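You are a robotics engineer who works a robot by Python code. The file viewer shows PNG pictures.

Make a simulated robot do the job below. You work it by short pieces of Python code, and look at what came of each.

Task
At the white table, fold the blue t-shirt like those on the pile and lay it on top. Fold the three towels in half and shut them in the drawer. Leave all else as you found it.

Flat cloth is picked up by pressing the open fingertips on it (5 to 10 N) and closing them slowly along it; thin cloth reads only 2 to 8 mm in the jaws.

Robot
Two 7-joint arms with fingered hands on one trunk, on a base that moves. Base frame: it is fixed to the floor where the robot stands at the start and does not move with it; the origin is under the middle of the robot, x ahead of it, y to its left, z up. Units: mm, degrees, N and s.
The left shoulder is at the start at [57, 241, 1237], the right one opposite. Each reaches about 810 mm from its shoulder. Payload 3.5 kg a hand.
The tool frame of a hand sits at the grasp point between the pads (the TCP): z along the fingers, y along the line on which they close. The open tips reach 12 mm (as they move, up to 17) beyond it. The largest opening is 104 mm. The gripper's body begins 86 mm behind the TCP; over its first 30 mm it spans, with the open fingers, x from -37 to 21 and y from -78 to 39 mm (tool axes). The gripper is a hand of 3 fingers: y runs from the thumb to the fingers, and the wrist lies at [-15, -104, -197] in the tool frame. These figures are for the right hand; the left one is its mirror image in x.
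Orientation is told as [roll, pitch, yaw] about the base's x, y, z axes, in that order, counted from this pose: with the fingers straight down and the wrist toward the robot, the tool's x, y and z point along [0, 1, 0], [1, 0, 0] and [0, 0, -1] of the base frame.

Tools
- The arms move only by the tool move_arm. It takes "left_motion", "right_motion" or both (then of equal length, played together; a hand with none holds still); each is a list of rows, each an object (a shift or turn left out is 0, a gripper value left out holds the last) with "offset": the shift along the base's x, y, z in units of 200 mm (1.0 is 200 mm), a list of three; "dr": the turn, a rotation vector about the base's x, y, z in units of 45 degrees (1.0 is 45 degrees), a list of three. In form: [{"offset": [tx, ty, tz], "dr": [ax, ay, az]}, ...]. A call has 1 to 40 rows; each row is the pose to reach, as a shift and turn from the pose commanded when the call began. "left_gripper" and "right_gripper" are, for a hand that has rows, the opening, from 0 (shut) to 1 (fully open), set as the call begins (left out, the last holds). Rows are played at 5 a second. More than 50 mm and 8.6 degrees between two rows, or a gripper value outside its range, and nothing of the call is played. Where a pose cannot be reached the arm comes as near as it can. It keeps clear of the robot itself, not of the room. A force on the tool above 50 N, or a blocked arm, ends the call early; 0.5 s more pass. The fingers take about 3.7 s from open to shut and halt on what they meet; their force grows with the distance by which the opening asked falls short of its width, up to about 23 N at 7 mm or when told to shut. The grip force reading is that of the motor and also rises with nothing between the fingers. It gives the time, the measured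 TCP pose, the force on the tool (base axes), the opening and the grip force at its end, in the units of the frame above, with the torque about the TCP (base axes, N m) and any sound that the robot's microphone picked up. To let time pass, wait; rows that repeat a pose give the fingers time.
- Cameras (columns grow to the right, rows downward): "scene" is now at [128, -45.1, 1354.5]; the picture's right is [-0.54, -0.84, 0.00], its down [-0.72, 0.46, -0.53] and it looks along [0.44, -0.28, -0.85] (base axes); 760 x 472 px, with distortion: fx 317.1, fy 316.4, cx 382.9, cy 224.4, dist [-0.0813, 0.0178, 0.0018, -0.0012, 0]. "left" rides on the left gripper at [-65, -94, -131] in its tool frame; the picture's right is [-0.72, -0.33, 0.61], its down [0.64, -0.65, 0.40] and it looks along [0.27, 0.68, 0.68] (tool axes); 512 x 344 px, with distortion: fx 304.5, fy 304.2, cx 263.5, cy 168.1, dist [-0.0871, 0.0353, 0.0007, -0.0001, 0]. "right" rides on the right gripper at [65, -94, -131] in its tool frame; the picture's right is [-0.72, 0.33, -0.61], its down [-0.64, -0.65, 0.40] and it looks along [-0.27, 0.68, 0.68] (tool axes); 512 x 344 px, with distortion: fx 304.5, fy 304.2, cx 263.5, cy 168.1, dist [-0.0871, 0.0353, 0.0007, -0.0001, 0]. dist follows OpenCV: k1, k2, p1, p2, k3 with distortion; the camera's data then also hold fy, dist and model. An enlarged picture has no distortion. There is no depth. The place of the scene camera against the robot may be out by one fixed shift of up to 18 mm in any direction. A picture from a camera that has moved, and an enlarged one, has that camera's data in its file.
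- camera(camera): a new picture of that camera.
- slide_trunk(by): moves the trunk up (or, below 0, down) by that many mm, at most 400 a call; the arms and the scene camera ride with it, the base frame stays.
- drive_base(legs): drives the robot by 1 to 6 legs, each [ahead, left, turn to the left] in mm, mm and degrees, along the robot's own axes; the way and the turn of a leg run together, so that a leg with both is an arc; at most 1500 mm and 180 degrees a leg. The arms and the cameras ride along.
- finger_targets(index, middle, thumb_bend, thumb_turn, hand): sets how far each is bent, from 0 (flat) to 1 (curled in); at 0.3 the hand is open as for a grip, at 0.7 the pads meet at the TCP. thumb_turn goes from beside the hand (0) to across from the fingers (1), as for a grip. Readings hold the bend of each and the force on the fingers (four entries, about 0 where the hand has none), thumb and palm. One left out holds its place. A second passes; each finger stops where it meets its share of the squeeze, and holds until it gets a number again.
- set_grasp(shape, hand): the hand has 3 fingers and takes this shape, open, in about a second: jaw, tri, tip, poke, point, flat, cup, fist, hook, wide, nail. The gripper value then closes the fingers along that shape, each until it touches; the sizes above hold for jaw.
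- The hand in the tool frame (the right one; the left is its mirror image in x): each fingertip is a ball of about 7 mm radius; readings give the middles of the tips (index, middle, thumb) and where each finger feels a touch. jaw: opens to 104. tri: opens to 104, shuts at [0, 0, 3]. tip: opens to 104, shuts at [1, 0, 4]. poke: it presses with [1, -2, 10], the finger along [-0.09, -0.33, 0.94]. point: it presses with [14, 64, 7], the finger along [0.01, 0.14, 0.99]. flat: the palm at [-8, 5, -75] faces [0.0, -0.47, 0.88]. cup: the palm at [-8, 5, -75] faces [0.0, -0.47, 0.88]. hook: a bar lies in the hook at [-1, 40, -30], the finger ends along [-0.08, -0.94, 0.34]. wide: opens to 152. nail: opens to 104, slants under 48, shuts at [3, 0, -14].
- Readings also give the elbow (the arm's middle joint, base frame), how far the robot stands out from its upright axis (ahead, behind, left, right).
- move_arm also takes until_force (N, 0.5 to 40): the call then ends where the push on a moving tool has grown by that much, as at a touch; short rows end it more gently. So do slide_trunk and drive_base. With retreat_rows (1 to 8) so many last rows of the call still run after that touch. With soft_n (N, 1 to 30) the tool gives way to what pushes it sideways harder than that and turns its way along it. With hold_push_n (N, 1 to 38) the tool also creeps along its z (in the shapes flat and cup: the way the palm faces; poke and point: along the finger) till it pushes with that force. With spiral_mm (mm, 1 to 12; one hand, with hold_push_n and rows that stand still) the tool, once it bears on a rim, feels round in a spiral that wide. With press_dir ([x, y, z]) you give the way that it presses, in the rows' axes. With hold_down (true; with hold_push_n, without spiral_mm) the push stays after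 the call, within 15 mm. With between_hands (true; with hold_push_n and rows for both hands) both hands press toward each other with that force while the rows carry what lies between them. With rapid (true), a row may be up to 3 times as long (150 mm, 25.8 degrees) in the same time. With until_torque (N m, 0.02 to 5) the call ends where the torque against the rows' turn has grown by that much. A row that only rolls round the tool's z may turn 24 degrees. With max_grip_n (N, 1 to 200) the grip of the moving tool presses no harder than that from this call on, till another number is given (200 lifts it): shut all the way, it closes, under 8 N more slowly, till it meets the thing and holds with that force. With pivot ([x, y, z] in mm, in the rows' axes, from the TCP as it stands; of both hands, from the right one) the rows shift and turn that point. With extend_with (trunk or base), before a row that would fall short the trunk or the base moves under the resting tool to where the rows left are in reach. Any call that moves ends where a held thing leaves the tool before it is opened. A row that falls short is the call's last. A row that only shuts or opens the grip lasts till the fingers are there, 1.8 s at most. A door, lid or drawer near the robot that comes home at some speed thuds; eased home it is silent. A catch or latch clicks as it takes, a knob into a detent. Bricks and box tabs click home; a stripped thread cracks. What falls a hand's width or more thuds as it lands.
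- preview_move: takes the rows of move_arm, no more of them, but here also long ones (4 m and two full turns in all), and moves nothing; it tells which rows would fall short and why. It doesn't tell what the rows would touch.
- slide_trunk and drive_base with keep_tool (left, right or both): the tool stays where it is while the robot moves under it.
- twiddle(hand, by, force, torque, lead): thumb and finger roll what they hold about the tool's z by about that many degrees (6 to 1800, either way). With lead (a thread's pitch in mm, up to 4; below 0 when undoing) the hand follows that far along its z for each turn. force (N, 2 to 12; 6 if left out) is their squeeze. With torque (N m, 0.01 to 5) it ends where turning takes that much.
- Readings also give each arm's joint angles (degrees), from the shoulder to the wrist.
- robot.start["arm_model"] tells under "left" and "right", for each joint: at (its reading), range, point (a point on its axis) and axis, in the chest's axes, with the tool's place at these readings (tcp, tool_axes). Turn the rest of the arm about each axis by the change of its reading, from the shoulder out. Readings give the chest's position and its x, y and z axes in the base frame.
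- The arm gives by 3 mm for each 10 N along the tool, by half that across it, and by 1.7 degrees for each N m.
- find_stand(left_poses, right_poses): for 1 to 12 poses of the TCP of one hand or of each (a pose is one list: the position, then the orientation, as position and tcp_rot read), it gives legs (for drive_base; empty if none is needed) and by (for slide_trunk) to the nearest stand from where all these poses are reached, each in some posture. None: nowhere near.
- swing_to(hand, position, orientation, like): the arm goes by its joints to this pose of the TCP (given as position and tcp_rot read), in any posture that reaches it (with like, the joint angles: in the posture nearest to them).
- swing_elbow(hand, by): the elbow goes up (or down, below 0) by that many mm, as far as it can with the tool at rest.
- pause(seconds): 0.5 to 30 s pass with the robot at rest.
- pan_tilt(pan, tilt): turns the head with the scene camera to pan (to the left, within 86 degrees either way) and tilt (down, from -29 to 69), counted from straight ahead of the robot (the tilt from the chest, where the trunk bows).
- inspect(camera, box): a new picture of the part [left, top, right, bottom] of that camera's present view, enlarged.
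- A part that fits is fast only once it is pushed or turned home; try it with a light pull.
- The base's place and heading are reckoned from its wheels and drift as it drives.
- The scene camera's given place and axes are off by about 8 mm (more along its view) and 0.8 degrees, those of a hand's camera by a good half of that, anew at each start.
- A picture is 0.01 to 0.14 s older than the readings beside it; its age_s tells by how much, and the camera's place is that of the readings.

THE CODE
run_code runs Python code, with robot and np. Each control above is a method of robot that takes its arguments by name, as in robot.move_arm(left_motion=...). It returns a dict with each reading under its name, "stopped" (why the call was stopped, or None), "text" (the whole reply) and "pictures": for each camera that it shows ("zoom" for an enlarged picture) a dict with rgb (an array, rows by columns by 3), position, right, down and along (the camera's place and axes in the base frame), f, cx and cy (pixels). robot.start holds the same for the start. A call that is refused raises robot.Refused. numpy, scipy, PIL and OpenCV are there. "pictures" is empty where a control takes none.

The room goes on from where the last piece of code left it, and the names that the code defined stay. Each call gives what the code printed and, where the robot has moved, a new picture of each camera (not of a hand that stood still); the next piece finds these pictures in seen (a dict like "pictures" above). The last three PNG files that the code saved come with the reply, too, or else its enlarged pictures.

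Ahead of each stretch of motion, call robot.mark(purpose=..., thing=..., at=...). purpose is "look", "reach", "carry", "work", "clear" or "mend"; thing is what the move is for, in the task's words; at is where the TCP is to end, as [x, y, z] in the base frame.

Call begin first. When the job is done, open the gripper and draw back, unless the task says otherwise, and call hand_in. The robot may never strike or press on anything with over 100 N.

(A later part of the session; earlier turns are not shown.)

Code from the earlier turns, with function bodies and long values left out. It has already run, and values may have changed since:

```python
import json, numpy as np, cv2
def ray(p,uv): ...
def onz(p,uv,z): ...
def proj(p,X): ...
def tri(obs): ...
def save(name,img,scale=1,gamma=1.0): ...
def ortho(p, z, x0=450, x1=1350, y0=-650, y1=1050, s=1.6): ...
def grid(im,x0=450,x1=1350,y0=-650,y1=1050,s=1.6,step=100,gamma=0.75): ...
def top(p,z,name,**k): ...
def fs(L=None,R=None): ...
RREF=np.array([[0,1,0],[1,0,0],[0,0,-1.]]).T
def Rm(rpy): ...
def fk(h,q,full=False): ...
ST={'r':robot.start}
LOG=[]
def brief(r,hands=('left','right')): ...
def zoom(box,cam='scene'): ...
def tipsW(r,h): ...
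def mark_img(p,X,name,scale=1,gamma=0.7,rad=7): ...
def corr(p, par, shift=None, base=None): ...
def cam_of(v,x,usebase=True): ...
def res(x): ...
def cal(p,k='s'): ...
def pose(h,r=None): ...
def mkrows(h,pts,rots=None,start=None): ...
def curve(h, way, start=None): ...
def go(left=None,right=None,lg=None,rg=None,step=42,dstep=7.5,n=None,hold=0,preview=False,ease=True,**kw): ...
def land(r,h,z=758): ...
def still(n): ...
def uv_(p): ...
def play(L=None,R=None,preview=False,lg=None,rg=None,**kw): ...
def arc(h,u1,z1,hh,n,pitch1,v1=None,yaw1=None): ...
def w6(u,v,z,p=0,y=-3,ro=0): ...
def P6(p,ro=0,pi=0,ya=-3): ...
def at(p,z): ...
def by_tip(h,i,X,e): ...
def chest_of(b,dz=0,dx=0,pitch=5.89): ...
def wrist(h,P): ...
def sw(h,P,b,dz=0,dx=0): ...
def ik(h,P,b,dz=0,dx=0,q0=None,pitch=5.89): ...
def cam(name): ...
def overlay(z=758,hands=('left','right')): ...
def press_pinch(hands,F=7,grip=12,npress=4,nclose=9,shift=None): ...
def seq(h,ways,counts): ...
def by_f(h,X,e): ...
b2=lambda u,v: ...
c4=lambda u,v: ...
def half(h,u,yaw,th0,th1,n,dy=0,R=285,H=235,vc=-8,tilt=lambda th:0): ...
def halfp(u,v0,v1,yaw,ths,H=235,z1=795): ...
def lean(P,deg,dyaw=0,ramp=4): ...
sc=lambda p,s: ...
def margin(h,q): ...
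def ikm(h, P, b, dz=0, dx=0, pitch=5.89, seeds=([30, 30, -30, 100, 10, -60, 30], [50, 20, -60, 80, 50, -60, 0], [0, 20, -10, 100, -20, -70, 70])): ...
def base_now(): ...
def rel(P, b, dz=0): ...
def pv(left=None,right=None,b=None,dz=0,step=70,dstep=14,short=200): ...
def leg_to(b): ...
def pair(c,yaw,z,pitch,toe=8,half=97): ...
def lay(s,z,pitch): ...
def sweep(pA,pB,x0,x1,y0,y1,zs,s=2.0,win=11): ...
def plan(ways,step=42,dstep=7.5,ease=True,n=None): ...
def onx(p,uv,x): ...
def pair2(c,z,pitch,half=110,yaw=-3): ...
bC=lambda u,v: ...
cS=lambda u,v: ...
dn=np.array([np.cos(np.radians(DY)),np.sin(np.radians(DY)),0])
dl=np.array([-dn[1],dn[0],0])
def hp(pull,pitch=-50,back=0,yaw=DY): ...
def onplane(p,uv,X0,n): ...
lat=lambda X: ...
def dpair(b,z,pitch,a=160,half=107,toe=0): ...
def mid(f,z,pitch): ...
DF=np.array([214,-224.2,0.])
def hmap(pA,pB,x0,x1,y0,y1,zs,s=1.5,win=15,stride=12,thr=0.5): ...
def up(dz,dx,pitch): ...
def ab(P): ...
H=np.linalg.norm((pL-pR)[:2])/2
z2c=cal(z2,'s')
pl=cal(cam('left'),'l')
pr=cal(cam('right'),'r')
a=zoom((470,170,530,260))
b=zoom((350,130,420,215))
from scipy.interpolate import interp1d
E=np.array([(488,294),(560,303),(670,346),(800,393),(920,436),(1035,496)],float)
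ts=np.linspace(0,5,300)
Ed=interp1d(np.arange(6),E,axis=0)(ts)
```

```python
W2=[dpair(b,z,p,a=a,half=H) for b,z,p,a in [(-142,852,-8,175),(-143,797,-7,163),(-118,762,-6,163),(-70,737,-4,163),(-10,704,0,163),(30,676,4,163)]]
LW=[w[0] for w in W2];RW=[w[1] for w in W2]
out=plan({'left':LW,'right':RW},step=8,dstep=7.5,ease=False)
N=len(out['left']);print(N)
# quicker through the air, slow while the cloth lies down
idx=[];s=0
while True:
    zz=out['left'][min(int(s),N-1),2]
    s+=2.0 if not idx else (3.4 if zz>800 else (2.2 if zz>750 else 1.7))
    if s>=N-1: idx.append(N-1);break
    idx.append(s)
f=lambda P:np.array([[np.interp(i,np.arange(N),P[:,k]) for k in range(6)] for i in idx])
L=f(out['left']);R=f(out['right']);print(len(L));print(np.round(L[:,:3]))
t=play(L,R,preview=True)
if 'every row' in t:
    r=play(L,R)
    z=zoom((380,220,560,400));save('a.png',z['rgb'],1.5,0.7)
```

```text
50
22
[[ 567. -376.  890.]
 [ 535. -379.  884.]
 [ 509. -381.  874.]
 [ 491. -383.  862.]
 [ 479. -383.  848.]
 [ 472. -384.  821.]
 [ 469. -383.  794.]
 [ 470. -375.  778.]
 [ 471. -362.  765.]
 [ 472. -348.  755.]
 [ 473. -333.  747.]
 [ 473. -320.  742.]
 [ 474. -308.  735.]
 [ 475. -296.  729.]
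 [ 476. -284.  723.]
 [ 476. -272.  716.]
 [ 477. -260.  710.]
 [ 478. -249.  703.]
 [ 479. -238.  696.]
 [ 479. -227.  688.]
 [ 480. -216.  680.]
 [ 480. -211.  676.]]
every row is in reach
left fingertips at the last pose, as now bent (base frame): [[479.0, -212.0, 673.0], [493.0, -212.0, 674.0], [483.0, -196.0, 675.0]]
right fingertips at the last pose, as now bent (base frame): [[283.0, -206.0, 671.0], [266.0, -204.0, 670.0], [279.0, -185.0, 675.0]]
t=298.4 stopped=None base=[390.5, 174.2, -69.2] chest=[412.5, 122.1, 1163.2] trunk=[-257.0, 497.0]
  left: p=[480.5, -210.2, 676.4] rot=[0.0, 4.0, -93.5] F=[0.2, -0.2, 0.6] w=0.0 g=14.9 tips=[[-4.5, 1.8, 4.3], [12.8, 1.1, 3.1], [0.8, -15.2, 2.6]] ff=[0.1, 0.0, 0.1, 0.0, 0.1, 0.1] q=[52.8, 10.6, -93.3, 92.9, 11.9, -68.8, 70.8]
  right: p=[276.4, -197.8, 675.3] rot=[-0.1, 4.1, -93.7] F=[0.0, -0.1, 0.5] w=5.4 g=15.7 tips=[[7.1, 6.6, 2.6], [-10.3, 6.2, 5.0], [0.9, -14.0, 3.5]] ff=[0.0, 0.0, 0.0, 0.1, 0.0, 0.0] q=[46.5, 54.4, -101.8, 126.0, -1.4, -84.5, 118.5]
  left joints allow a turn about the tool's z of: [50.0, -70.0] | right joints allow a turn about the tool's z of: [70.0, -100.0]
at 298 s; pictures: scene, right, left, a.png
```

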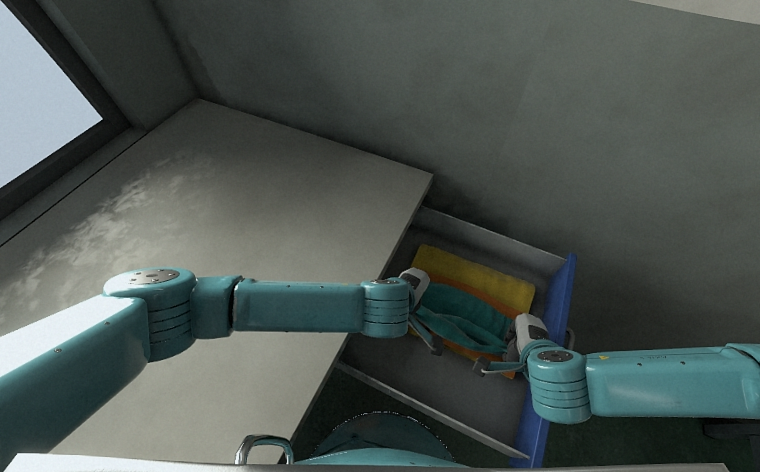

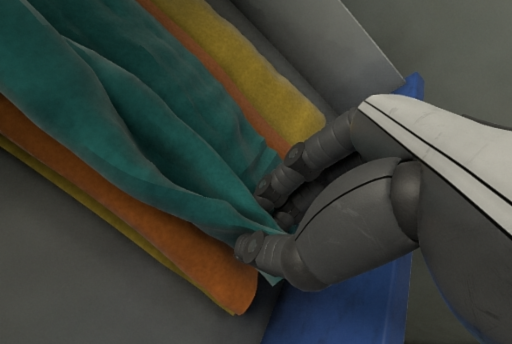

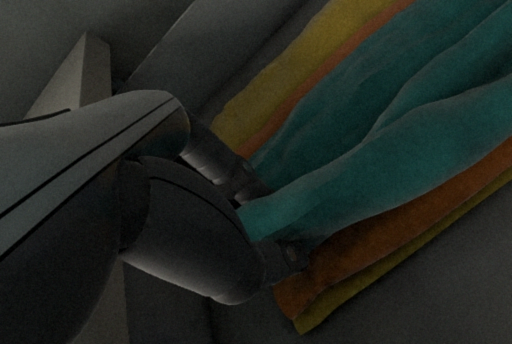

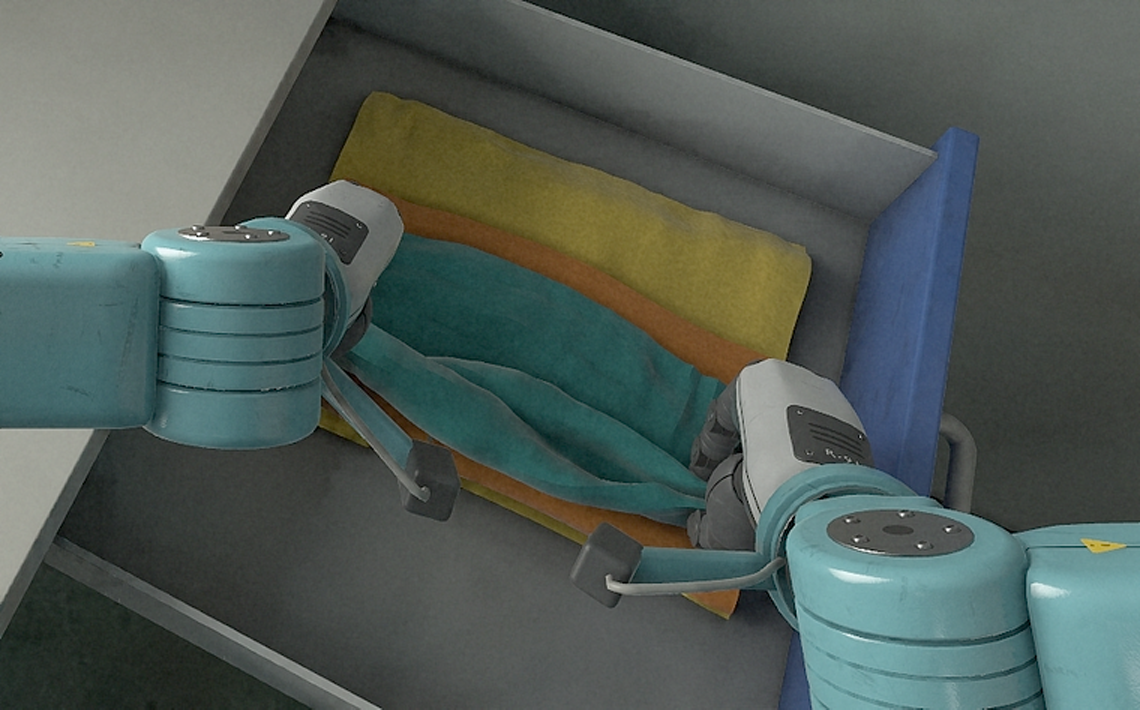

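```python
a=zoom((150,120,390,330),'right');save('a.png',a['rgb'],2,0.6)
b=zoom((180,110,450,344),'left');save('b.png',b['rgb'],2,0.45)
z=zoom((405,265,525,370));save('c.png',z['rgb'],1.6,0.6)
```

```text
at 298 s; pictures: a.png, b.png, c.png
```

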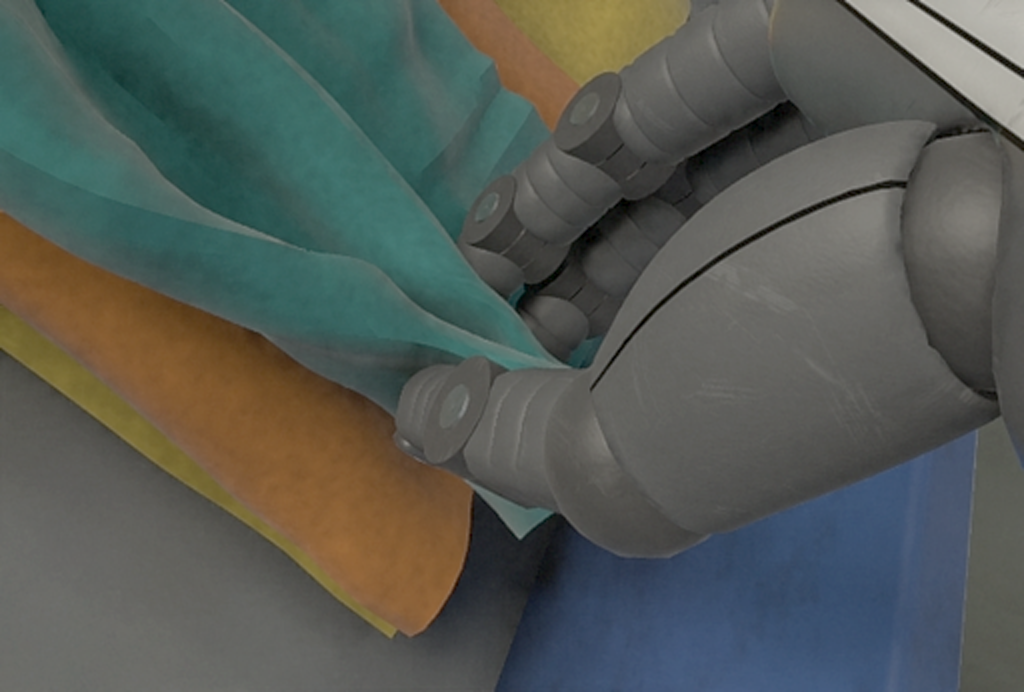

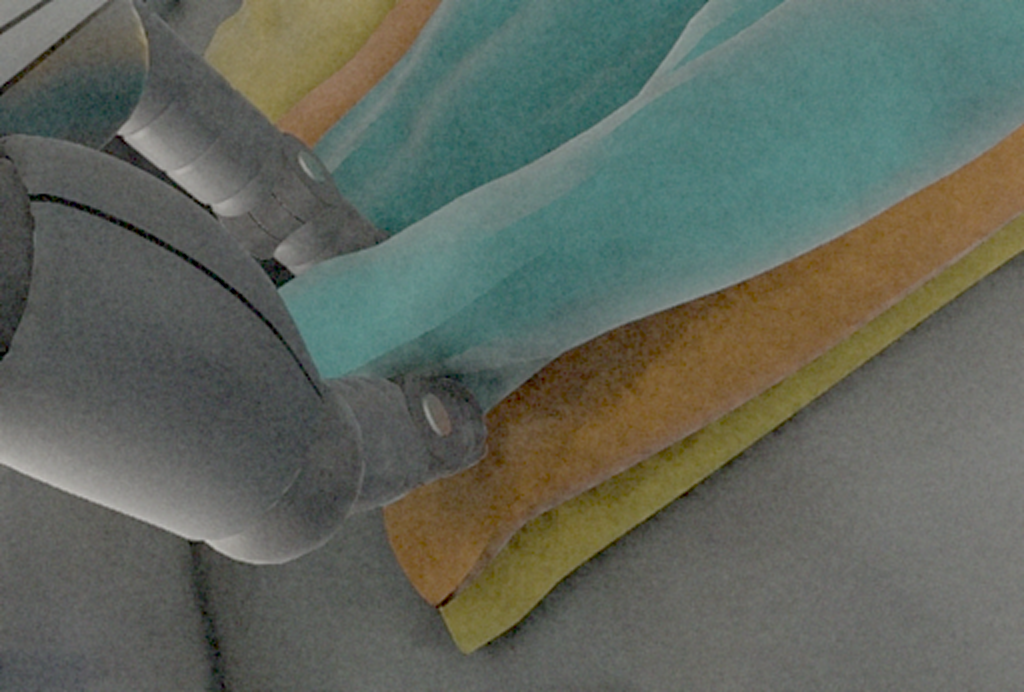

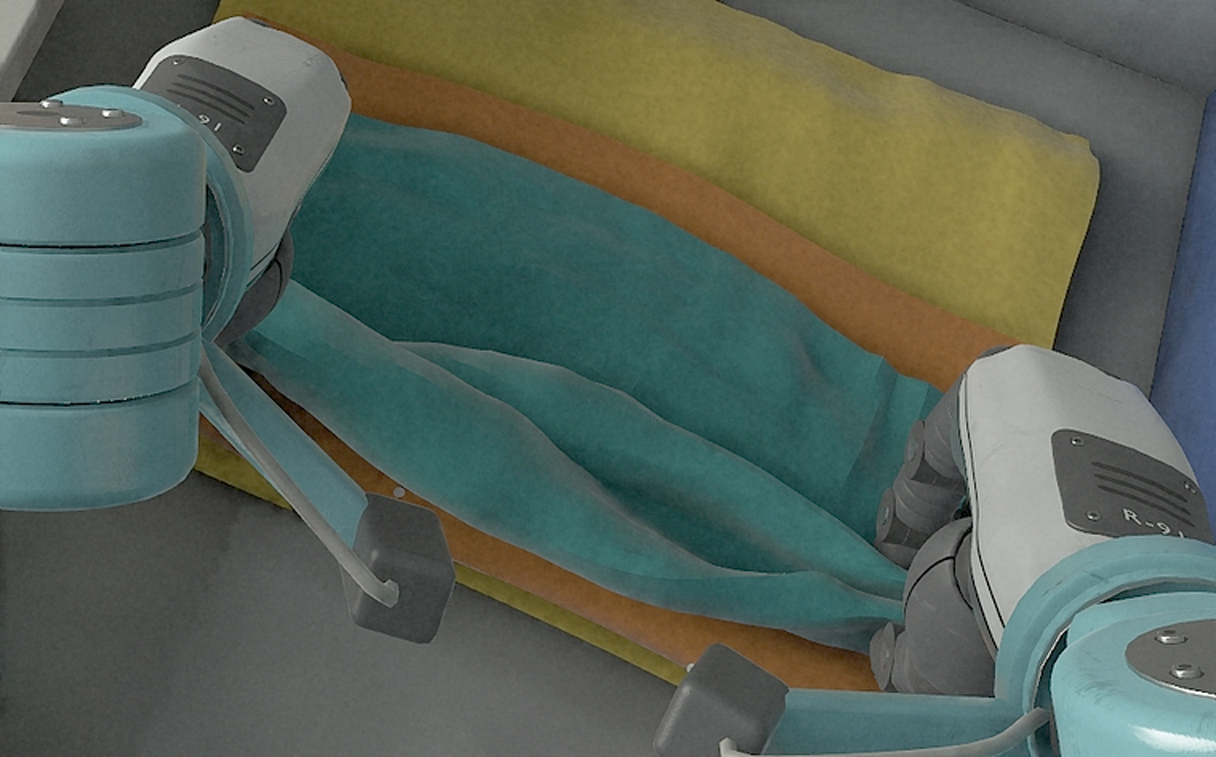

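```python
bs=[32,34,38,42,46,50,53,55];zs=[675,674,674,675,676,677,678,679];ps=[4,4,5,5,6,7,8,8]
LR=[dpair(b,z,p,a=163,half=H) for b,z,p in zip(bs,zs,ps)]
L=[x[0] for x in LR];R=[x[1] for x in LR]
t=play(L,R,preview=True)
if 'every row' in t:
    robot.mark(purpose='clear',thing='teal towel',at=[float(v) for v in L[-1][:3]])
    r=play(L,R,lg=0.46,rg=0.46)
    pl=cam('left');pr=cam('right')
    save('b.png',pl['rgb'],2,0.55);save('c.png',pr['rgb'],2,0.6)
    z=zoom((395,265,535,385));save('a.png',z['rgb'],1.6,0.6)
```

```text
every row is in reach
left fingertips at the last pose, as now bent (base frame): [[477.0, -187.0, 675.0], [494.0, -188.0, 676.0], [483.0, -171.0, 678.0]]
right fingertips at the last pose, as now bent (base frame): [[285.0, -180.0, 676.0], [268.0, -178.0, 674.0], [281.0, -159.0, 678.0]]
t=300.8 stopped=None base=[390.5, 174.2, -69.2] chest=[412.6, 121.8, 1162.3] trunk=[-257.0, 497.0]
  left: p=[482.4, -186.3, 678.8] rot=[0.1, 7.6, -93.6] F=[-0.2, 0.3, 0.6] w=47.4 g=0.0 tips=[[-6.2, 31.5, 4.3], [10.6, 31.1, 3.9], [-0.3, -32.0, 3.2]] ff=[0.0, 0.0, 0.0, 0.0, 0.0, 0.0] q=[53.2, 11.9, -94.1, 96.9, 15.2, -72.4, 70.9]
  right: p=[278.6, -173.9, 678.9] rot=[0.1, 7.9, -93.8] F=[-0.3, -0.2, 0.2] w=48.5 g=0.1 tips=[[6.4, 30.3, 4.3], [-11.5, 31.0, 4.0], [0.4, -32.2, 3.6]] ff=[0.1, 0.1, 0.1, 0.0, 0.1, 0.0] q=[47.0, 54.6, -103.0, 129.0, 1.5, -85.2, 119.2]
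  left joints allow a turn about the tool's z of: [60.0, -70.0] | right joints allow a turn about the tool's z of: [70.0, -350.0]
at 301 s; pictures: scene, right, left, b.png, c.png, a.png
```

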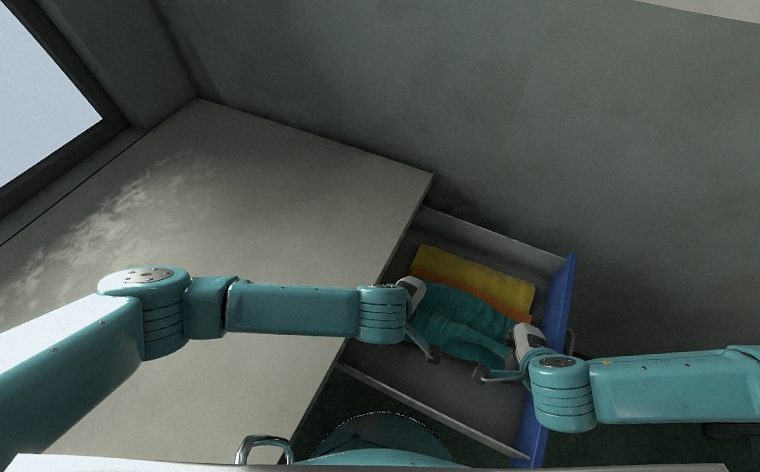

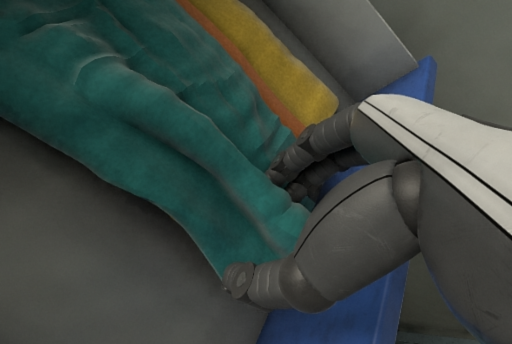

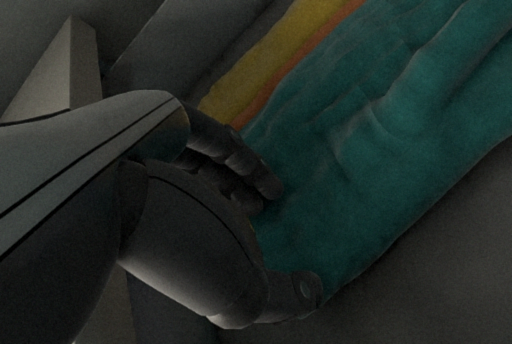

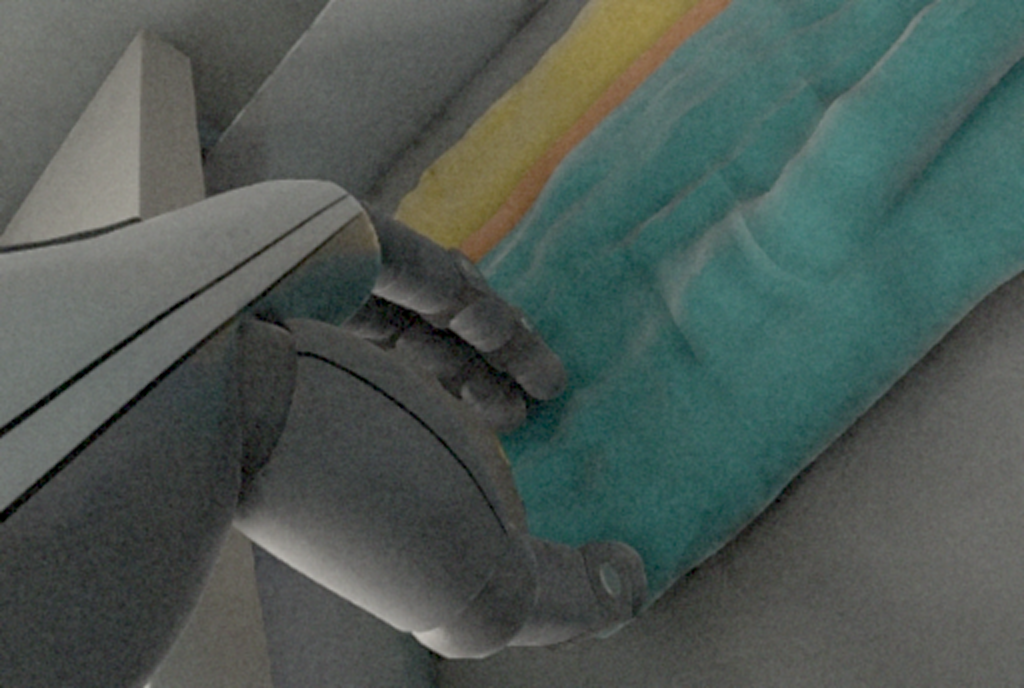

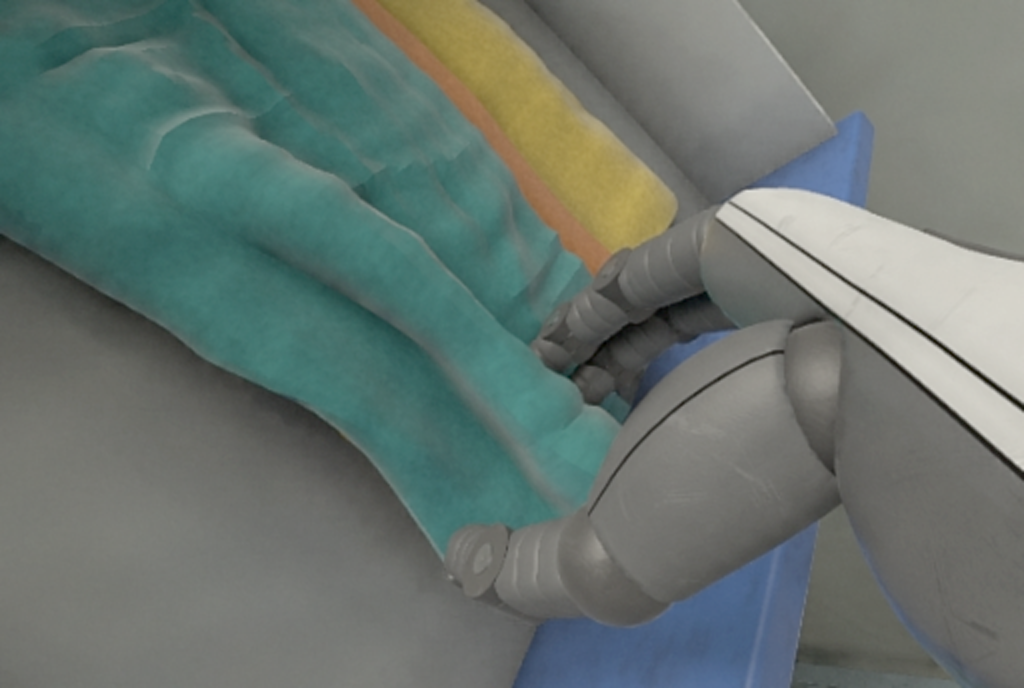

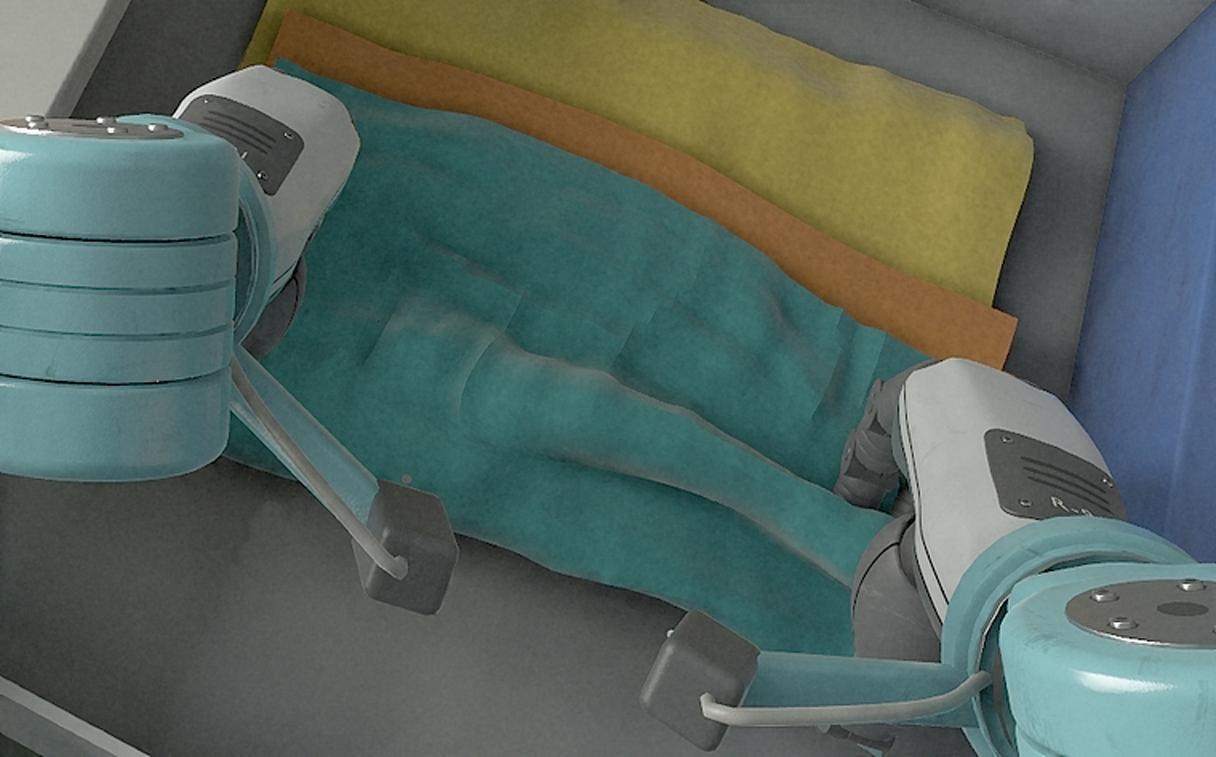

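```python
zc=cal(z,'s');plc=cal(pl,'l');prc=cal(pr,'r')
for nm,uv,zz in [('top far L',(278,60),660),('edge 1',(470,115),660),('edge 2',(700,215),660),('edge R',(930,358),660),('fold L',(225,457),652),('fold m',(500,545),652),('fold R',(690,610),652),('wave',(560,400),675),('waveR',(820,530),675)]:
    P=onz(zc,sc(uv,1.6),zz);print(nm,np.round(P),ab(P))
print(tri([(zc,sc((465,395),1.6)),(prc,sc((152,152),2))]), tri([(zc,sc((465,395),1.6)),(plc,sc((770,265),2))]))
print(tri([(zc,sc((500,335),1.6)),(prc,sc((240,112),2)),(plc,sc((742,210),2))]))
print(tri([(zc,sc((842,308),1.6)),(prc,sc((556,232),2))]))
print(tri([(zc,sc((523,292),1.6)),(plc,sc((715,172),2))]))
for h in('left','right'): print(h,[(ab(t),round(t[2])) for t in tipsW(ST['r'],h)])
```

```text
top far L [[ 498. -286.  660.]] [287.5 -44.2]
edge 1 [[ 428. -291.  660.]] [217.4 -53.5]
edge 2 [[ 344. -284.  660.]] [133.3 -51.7]
edge R [[ 263. -263.  660.]] [ 51.5 -35.6]
fold L [[ 470. -150.  652.]] [250.7  90.6]
fold m [[ 380. -156.  652.]] [161.1  78.5]
fold R [[ 320. -159.  652.]] [101.4  71.6]
wave [[ 376. -199.  675.]] [159.6  34.9]
waveR [[ 292. -190.  675.]] [75.5 38.9]
(array([ 404.1, -192.1,  663. ]), [1.8, 1.8]) (array([ 404.1, -193.4,  664.8]), [0.7, 0.7])
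(array([ 397.6, -216.8,  662.4]), [0.5, 1.4, 1.9])
(array([ 292.4, -270.2,  658. ]), [0.1, 0.1])
(array([ 393.1, -236.8,  655.8]), [0.6, 0.6])
left [(array([259.3,  24. ]), 670), (array([276.1,  24.4]), 671), (array([265.2,  86.8]), 680)]
right [(array([67.6, 24.8]), 670), (array([49.7, 24.1]), 671), (array([61.8, 86.6]), 680)]
at 301 s; pictures: none, as the robot has not moved
```

```python
def abz(a,b,z):
    c=DF+dn*a+dl*b;c=np.array(c,float);c[2]=z;return c
fp=[(61,24,674,8),(69,26,680,8),(79,32,680,8),(84,38,675,8),(85,44,669.5,9),(85,51,666.5,9),(85,59,666,10),(85,68,667,10),(85,78,671,11),(85,84,680,11)]
R=[by_f('right',abz(a,b,z),[0,p,-93.6]) for a,b,z,p in fp]
L=[np.r_[abz(265+16*s,55+12*s,679+60*s),0,8,-93.6] for s in np.linspace(0.08,1,len(R))]
t=play(L,R,preview=True)
if 'every row' in t:
    robot.mark(purpose='work',thing='teal towel',at=[float(v) for v in R[-1][:3]])
    r=play(L,R)
    pl=cam('left');pr=cam('right')
    save('b.png',pl['rgb'],2,0.55);save('c.png',pr['rgb'],2,0.6)
    z=zoom((395,265,535,385));save('a.png',z['rgb'],1.6,0.6)
```

```text
every row is in reach
left fingertips at the last pose, as now bent (base frame): [[491.0, -204.0, 731.0], [508.0, -206.0, 731.0], [501.0, -143.0, 741.0]]
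right fingertips at the last pose, as now bent (base frame): [[313.0, -146.0, 681.0], [296.0, -145.0, 681.0], [311.0, -84.0, 694.0]]
t=303.8 stopped=None base=[390.5, 174.2, -69.2] chest=[412.6, 121.8, 1162.4] trunk=[-257.0, 497.0]
  left: p=[498.7, -174.7, 739.2] rot=[-0.1, 8.0, -93.6] F=[0.1, 0.5, 0.1] w=47.4 g=0.1 tips=[[-6.2, 31.5, 4.3], [10.6, 31.1, 3.9], [-0.3, -32.0, 3.2]] ff=[0.0, 0.1, 0.0, 0.1, 0.0, 0.1] q=[57.5, 16.7, -91.0, 110.3, 20.6, -81.4, 70.5]
  right: p=[309.0, -116.2, 690.2] rot=[-0.1, 10.8, -93.4] F=[0.1, 0.2, 0.4] w=48.5 g=0.0 tips=[[6.4, 30.3, 4.3], [-11.5, 31.0, 4.0], [0.4, -32.2, 3.6]] ff=[0.0, 0.0, 0.0, 0.1, 0.0, 0.0] q=[43.4, 46.5, -103.8, 133.3, 1.4, -96.4, 121.5]
  left joints allow a turn about the tool's z of: [210.0, -50.0] | right joints allow a turn about the tool's z of: [50.0, -100.0]
at 304 s; pictures: scene, right, left, b.png, c.png, a.png
```

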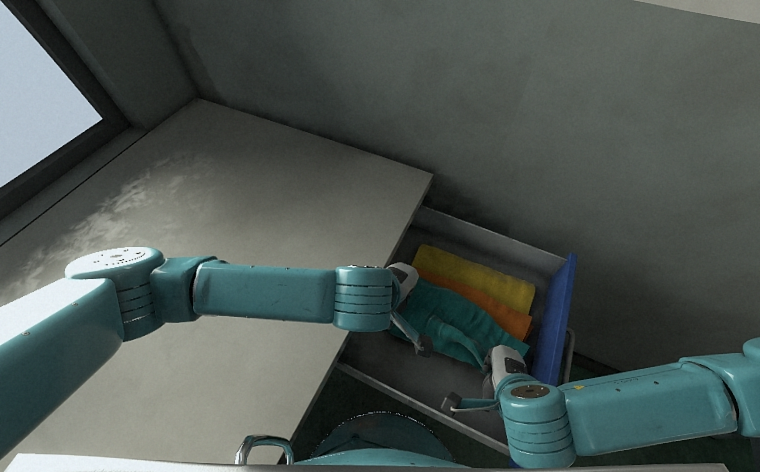

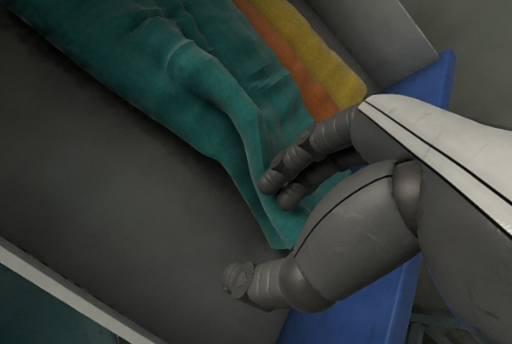

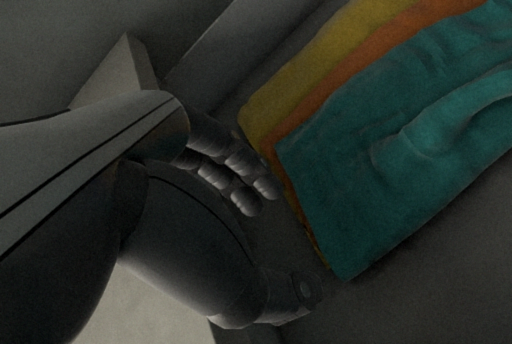

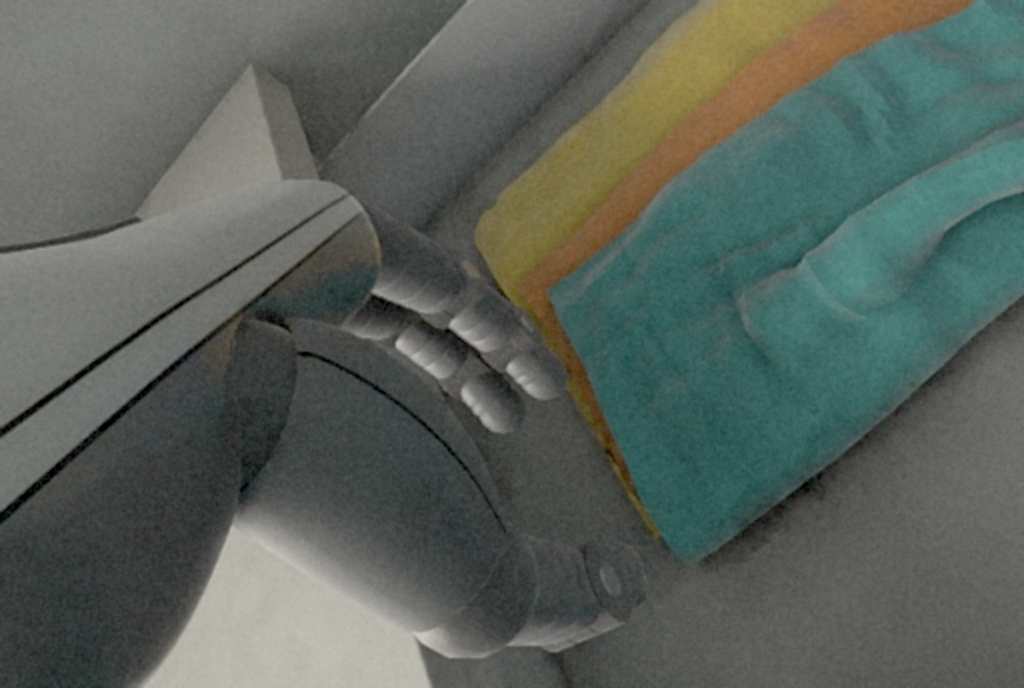

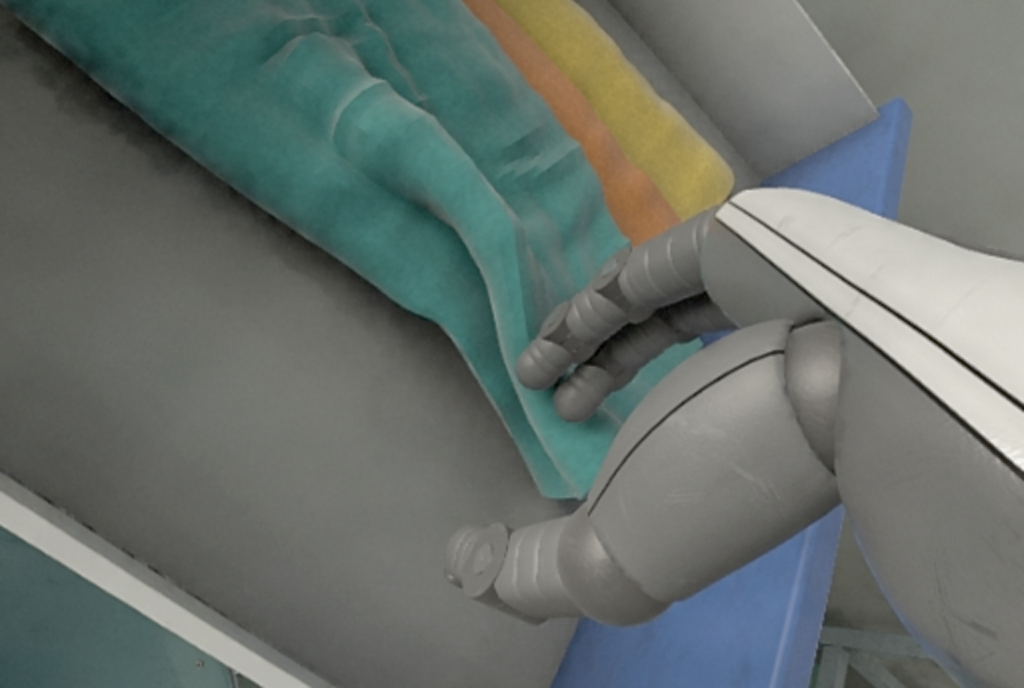

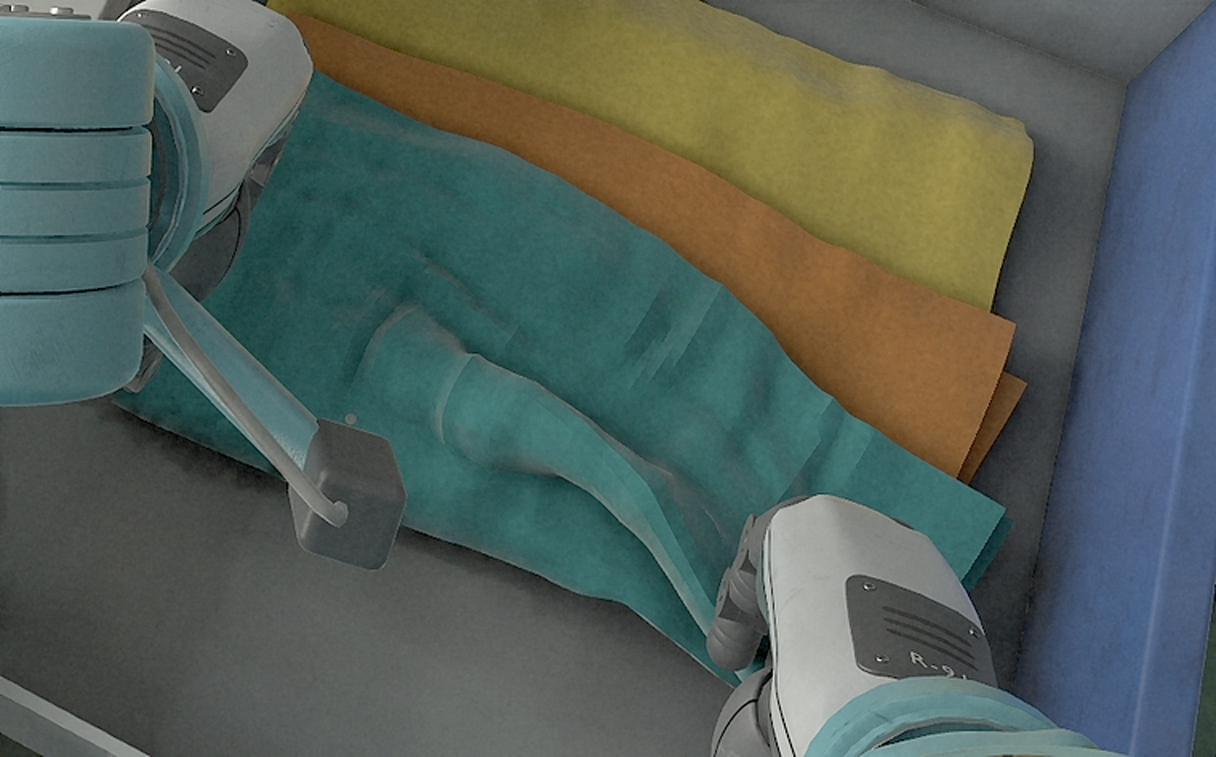

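```python
zc=cal(z,'s');plc=cal(pl,'l');prc=cal(pr,'r')
def T(*o):
    X,e=tri(list(o));return ab(X),X[2],e
print('kink',T((zc,sc((622,602),1.6)),(prc,sc((435,322),2))))
print('corner L',np.round(ab(onz(plc,sc((551,290),2),655))),'fold L',ab(onz(plc,sc((692,566),2),640)),T((zc,sc((113,399),1.6)),(plc,sc((692,566),2))))
for nm,uv,zz in [('corner R',(1005,510),655),('bottom R',(1012,522),650),('edge',(835,400),656),('edge',(720,285),656)]:
    print(nm,ab(onz(zc,sc(uv,1.6),zz)))
for zz in (635,645,655): print(zz,'fold end',ab(onz(prc,sc((545,497),2),zz)),'pleat end',ab(onz(prc,sc((578,497),2),zz)),'pleat',ab(onz(prc,sc((515,390),2),zz)),ab(onz(prc,sc((490,290),2),zz)))
hmap(zc,prc,230,420,-230,-100,np.arange(625,690,1.5),s=1.0,win=15,stride=10,thr=0.45)
top(prc,648,'a.png',x0=200,x1=460,y0=-300,y1=-70,s=0.28,step=20,gamma=0.6)
top(zc,648,'b.png',x0=200,x1=540,y0=-330,y1=-70,s=0.33,step=20,gamma=0.6)
```

```text
kink (array([122.2,  78. ]), np.float64(651.0), [1.3, 1.3])
corner L [277. -47.] fold L [294.   90.5] (array([290.7,  91.2]), np.float64(653.0), [1.8, 1.8])
corner R [18.8  0.8]
bottom R [14.5  1.5]
edge [ 75.9 -10.4]
edge [120.1 -32.2]
635 fold end [45.7 97. ] pleat end [32.2 88.1] pleat [79.  69.1] [110.4  40.9]
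645 fold end [ 51.1 101.2] pleat end [38.2 92.8] pleat [82.8 74.7] [112.6  48. ]
655 fold end [ 56.5 105.5] pleat end [44.4 97.5] pleat [86.4 80.3] [114.8  55. ]
  414  632  684    .    .  644  644  672  668  672  670    .    .  667
  404    .  625  664  644  644  644  668  668  673  668  673  672  667
  394    .  634  662  634  643  643  668  672  676  676  676    .  649
  384  649  632  656  632  643  646  667  668  679  678  678  690  660
  374    .    .  666  634  648  648  667  667  668  680  680    .  670
  364  678  685  667  631  648  648  670  670  682  682    .    .  664
  354  625    .  664  637  650  650  672  672  684  684    .    .  662
  344  625    .  661  637  652  652  672  672  684    .    .  667  662
  334    .    .    .  637  650  650  668  670    .    .  666  666  662
  324    .    .    .  646  649  664  667  678  674  673  667  664  662
  314    .    .    .  642    .  662    .    .  667  666  666  664  664
  304  682    .    .    .  679  678    .    .  668  666  632    .  661
  294    .    .    .    .  674  674    .    .    .  662    .    .  662
  284    .    .    .    .    .    .    .    .    .    .    .  662  661
  274    .    .  628    .    .    .    .    .    .    .    .    .    .
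  264    .    .  625    .    .    .  638  638    .    .    .    .    .
  254    .    .    .    .    .    .  636  638    .    .    .    .    .
  244    .    .  636    .    .    .    .    .    .    .    .    .    .
  234    .    .    .    .    .    .  674    .    .    .    .    .    .
      -106 -116 -126 -136 -146 -156 -166 -176 -186 -196 -206 -216 -226
at 304 s; pictures: a.png, b.png
```

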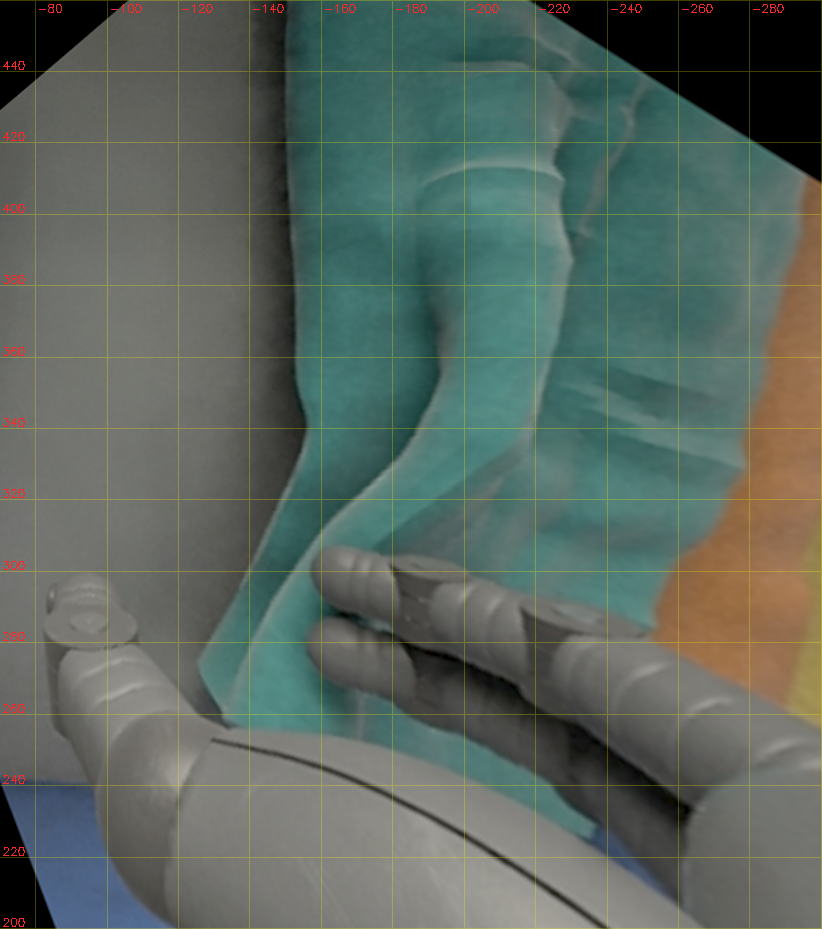

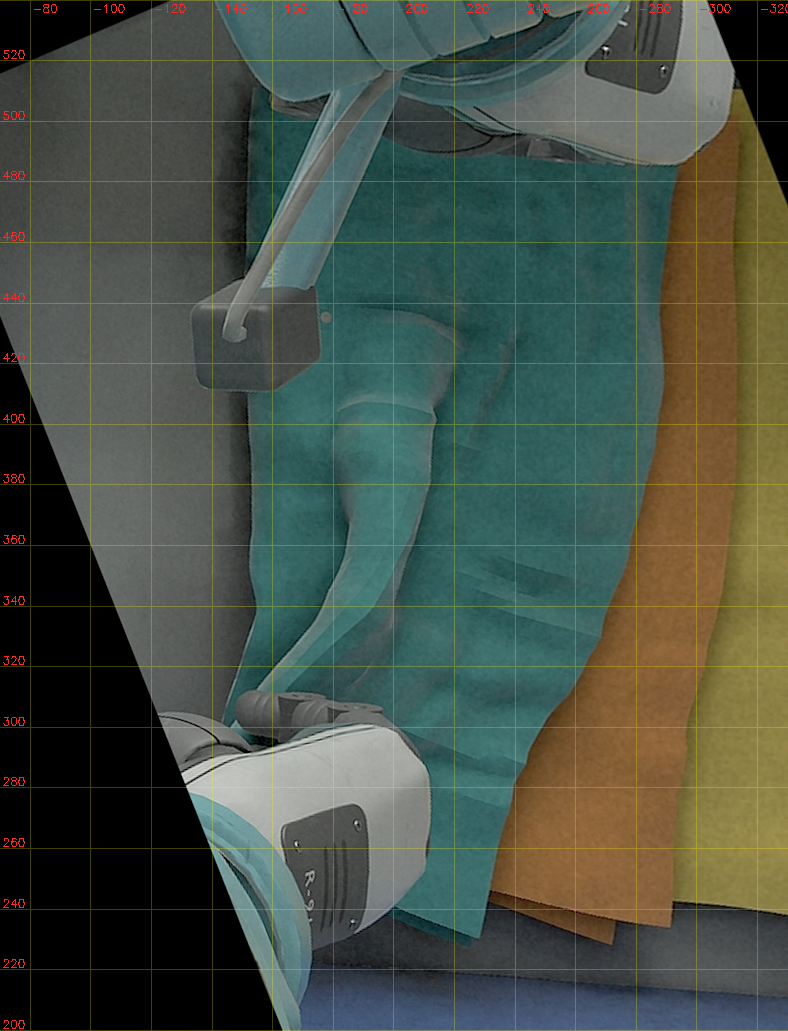

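```python
def by_t(t,X,e): return np.r_[np.array(X,float)-Rm(e)@RREF@np.array(t,float),e]
TL=[2.4,58.5,3.6]   # left fingers' middle, open
TR=np.mean(ST['r']['right_fingertips'][:2],0)
def tipz(P,t): 
    X=P[:3]+Rm(P[3:])@RREF@np.array(t,float);return np.r_[ab(X),round(X[2])]
for yl,rl in((-150,0),(-160,0),(-170,0),(-150,-12),(-150,12)):
  for yr in (-93.6,-80):
    eL=[rl,9,yl]
    LW=[by_t(TL,abz(170,10,715),[rl/2,9,(yl-93.6)/2]),by_t(TL,abz(95,2,690),eL),by_t(TL,abz(84,2,666),eL)]
    RW=[by_t(TR,abz(80,102,684),[0,0,yr]),by_t(TR,abz(78,104,676),[0,-8,yr]),by_t(TR,abz(76,100,672),[0,-10,yr])]
    R2=[by_t(TR,abz(76,66,672),[0,-12,yr]),by_t(TR,abz(76,84,648),[0,-6,yr]),by_t(TR,abz(76,115,642),[0,2,yr])]
    print(yl,rl,yr,pv(LW+[LW[-1]]*3,RW+R2,short=260))
print(tipz(LW[-1],[0,-60,2]))
```

```text
-150 0 -93.6 [3, 6, 7, 8, 9, 10] every row is in reach
-150 0 -80 [3, 6, 7, 8, 9, 10] every row is in reach
-160 0 -93.6 [3, 6, 7, 8, 9, 10] every row is in reach
-160 0 -80 [3, 6, 7, 8, 9, 10] every row is in reach
-170 0 -93.6 [3, 6, 7, 8, 9, 10] every row is in reach
-170 0 -80 [3, 6, 7, 8, 9, 10] every row is in reach
-150 -12 -93.6 [3, 6, 7, 8, 9, 10] every row is in reach
-150 -12 -80 [3, 6, 7, 8, 9, 10] every row is in reach
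-150 12 -93.6 [3, 6, 7, 8, 9, 10] every row is in reach
-150 12 -80 [3, 6, 7, 8, 9, 10] every row is in reach
[179.9  68.9 686. ]
at 304 s; pictures: scene
```

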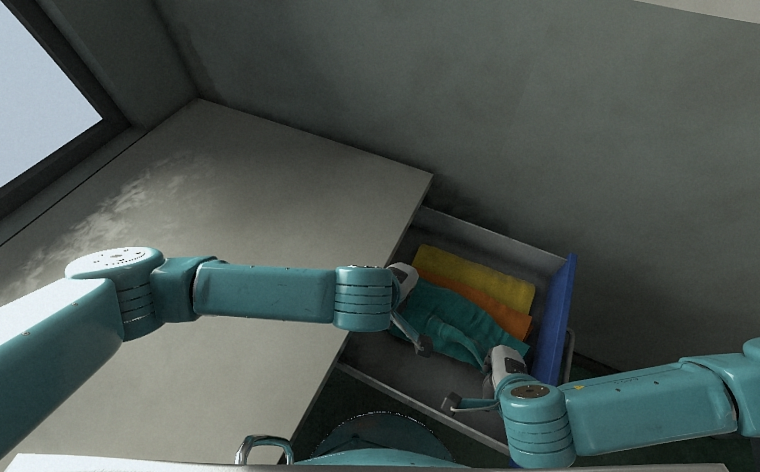

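```python
def spheres(h,P,w):
    y=w/2+7.5;S=[]
    def seg(a,b,r,n=5):
        for s in np.linspace(0,1,n): S.append(np.r_[np.array(a)*(1-s)+np.array(b)*s,r])
    for x in(6,-11):
        seg((x,y,3),(x,max(y,42)+3,-40),9);seg((x,max(y,42)+3,-40),(x-2,26,-90),11)
    seg((0,-y,2),(0,-max(y,45)-4,-35),11);seg((0,-max(y,45)-4,-35),(-3,-45,-90),19)
    for x in(-20,4):
        seg((x,22,-103),(x,-60,-103),18);seg((x,15,-120),(x,-60,-160),20)
    S.append([-15,-104,-197,58]);S.append([-15,-70,-165,45]);S.append([65,-94,-131,24]);seg((65,-94,-140),(20,-80,-175),12)
    S=np.array(S,float)
    if h=='left': S[:,0]*=-1
    return np.c_[P[:3]+S[:,:3]@(Rm(P[3:])@RREF).T,S[:,3]]
def clear(PL,PR,wl,wr):
    A=spheres('left',np.array(PL),wl);B=spheres('right',np.array(PR),wr)
    d=np.linalg.norm(A[:,None,:3]-B[None,:,:3],axis=2)-A[:,None,3]-B[None,:,3]
    o=[d.min()]
    for S in(A,B):
        a=(S[:,:2]-DF[:2])@dn[:2];b=(S[:,:2]-DF[:2])@dl[:2];z=S[:,2]
        tb=np.hypot(np.maximum(338-a,0),np.maximum(z-751,0))-S[:,3]
        sd=np.hypot(np.maximum(190-np.abs(b),0),np.maximum(z-712,0))-S[:,3]
        fr=np.hypot(np.maximum(a,0),np.maximum(z-735,0))-S[:,3]
        o+=[tb.min(),sd.min(),fr.min(),(z-S[:,3]).min()]
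    return np.round(o).astype(int)
eL=[0,9,-160]
LW=[by_t(TL,abz(225,8,728),[0,9,-120]),by_t(TL,abz(160,4,715),[0,9,-150]),by_t(TL,abz(95,4,692),eL),by_t(TL,abz(84,5,673),eL)]
RW=[by_t(TR,abz(84,92,690),[0,6,-93.6]),by_t(TR,abz(82,104,688),[0,0,-93.6]),by_t(TR,abz(79,110,679),[0,-6,-93.6]),by_t(TR,abz(78,108,672),[0,-9,-93.6])]
out=plan({'left':LW,'right':RW},step=30,dstep=7)
for l,r_ in zip(out['left'],out['right']): print(np.round(l),clear(l,r_,100,48))
for r_ in [by_t(TR,abz(76,66,672),[0,-12,-93.6]),by_t(TR,abz(76,84,648),[0,-6,-93.6]),by_t(TR,abz(76,115,642),[0,2,-93.6])]: print(clear(LW[-1],r_,100,48))
print(go(LW,RW,step=30,dstep=7,preview=True))
```

```text
[ 494. -175.  740.   -0.    8.  -97.] [ 40  45  63 238 720 180  21  66 674]
[ 486. -176.  740.   -0.    8. -104.] [ 41  48  66 240 720 181  20  65 678]
[ 477. -177.  741.    0.    9. -111.] [ 44  50  69 225 720 182  18  65 680]
[ 468. -179.  741.    0.    9. -118.] [ 48  53  74 209 720 182  16  65 682]
[ 459. -182.  740.    0.    9. -125.] [ 55  55  80 194 719 181  13  64 682]
[ 451. -187.  738.    0.    9. -132.] [ 64  57  88 180 717 180   9  64 682]
[ 442. -193.  735.    0.    9. -139.] [ 74  59  97 165 714 179   4  63 682]
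[ 430. -198.  730.    0.    9. -146.] [ 83  64 107 149 709 178   0  63 681]
[ 412. -201.  725.    0.    9. -152.] [ 78  77 115 128 704 177  -6  62 677]
[ 381. -204.  715.    0.    9. -157.] [ 71 105 122  93 694 175 -14  60 670]
[ 357. -204.  699.    0.    9. -160.] [ 65 127 123  68 678 173 -19  53 660]
[ 351. -203.  686.    0.    9. -160.] [ 58 133 114  62 665 172 -19  49 653]
[ 29 133 114  62 665 172  16  45 650]
[ 43 133 114  62 665 171   3  41 633]
[ 66 133 114  62 665 173 -19  42 634]
12 rows: right hand would fall short: row 10 (row 10: the arm would meet the robot's body; short by 5.0 mm and 2.0 degrees; another posture of the arm reaches the last pose; with extend_with the robot looks for a place from which the rows are in reach)
left fingertips at the last pose, as now bent (base frame): [[321.0, -207.0, 677.0], [327.0, -223.0, 677.0], [381.0, -192.0, 688.0]]
right fingertips at the last pose, as now bent (base frame): [[307.0, -122.0, 672.0], [290.0, -121.0, 672.0], [305.0, -59.0, 664.0]]
right hand would fall short: row 10 (row 10: the arm would meet the robot's body; short by 5.0 mm and 2.0 degrees; another posture of the arm reaches the last pose; with extend_with the robot looks for a place from which the rows are in reach)
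left fingertips at the last pose, as now bent (base frame): [[321.0, -207.0, 677.0], [327.0, -223.0, 677.0], [381.0, -192.0, 688.0]]
right fingertips at the last pose, as now bent (base frame): [[307.0, -122.0, 672.0], [290.0, -121.0, 672.0], [305.0, -59.0, 664.0]]
at 304 s; pictures: scene
```

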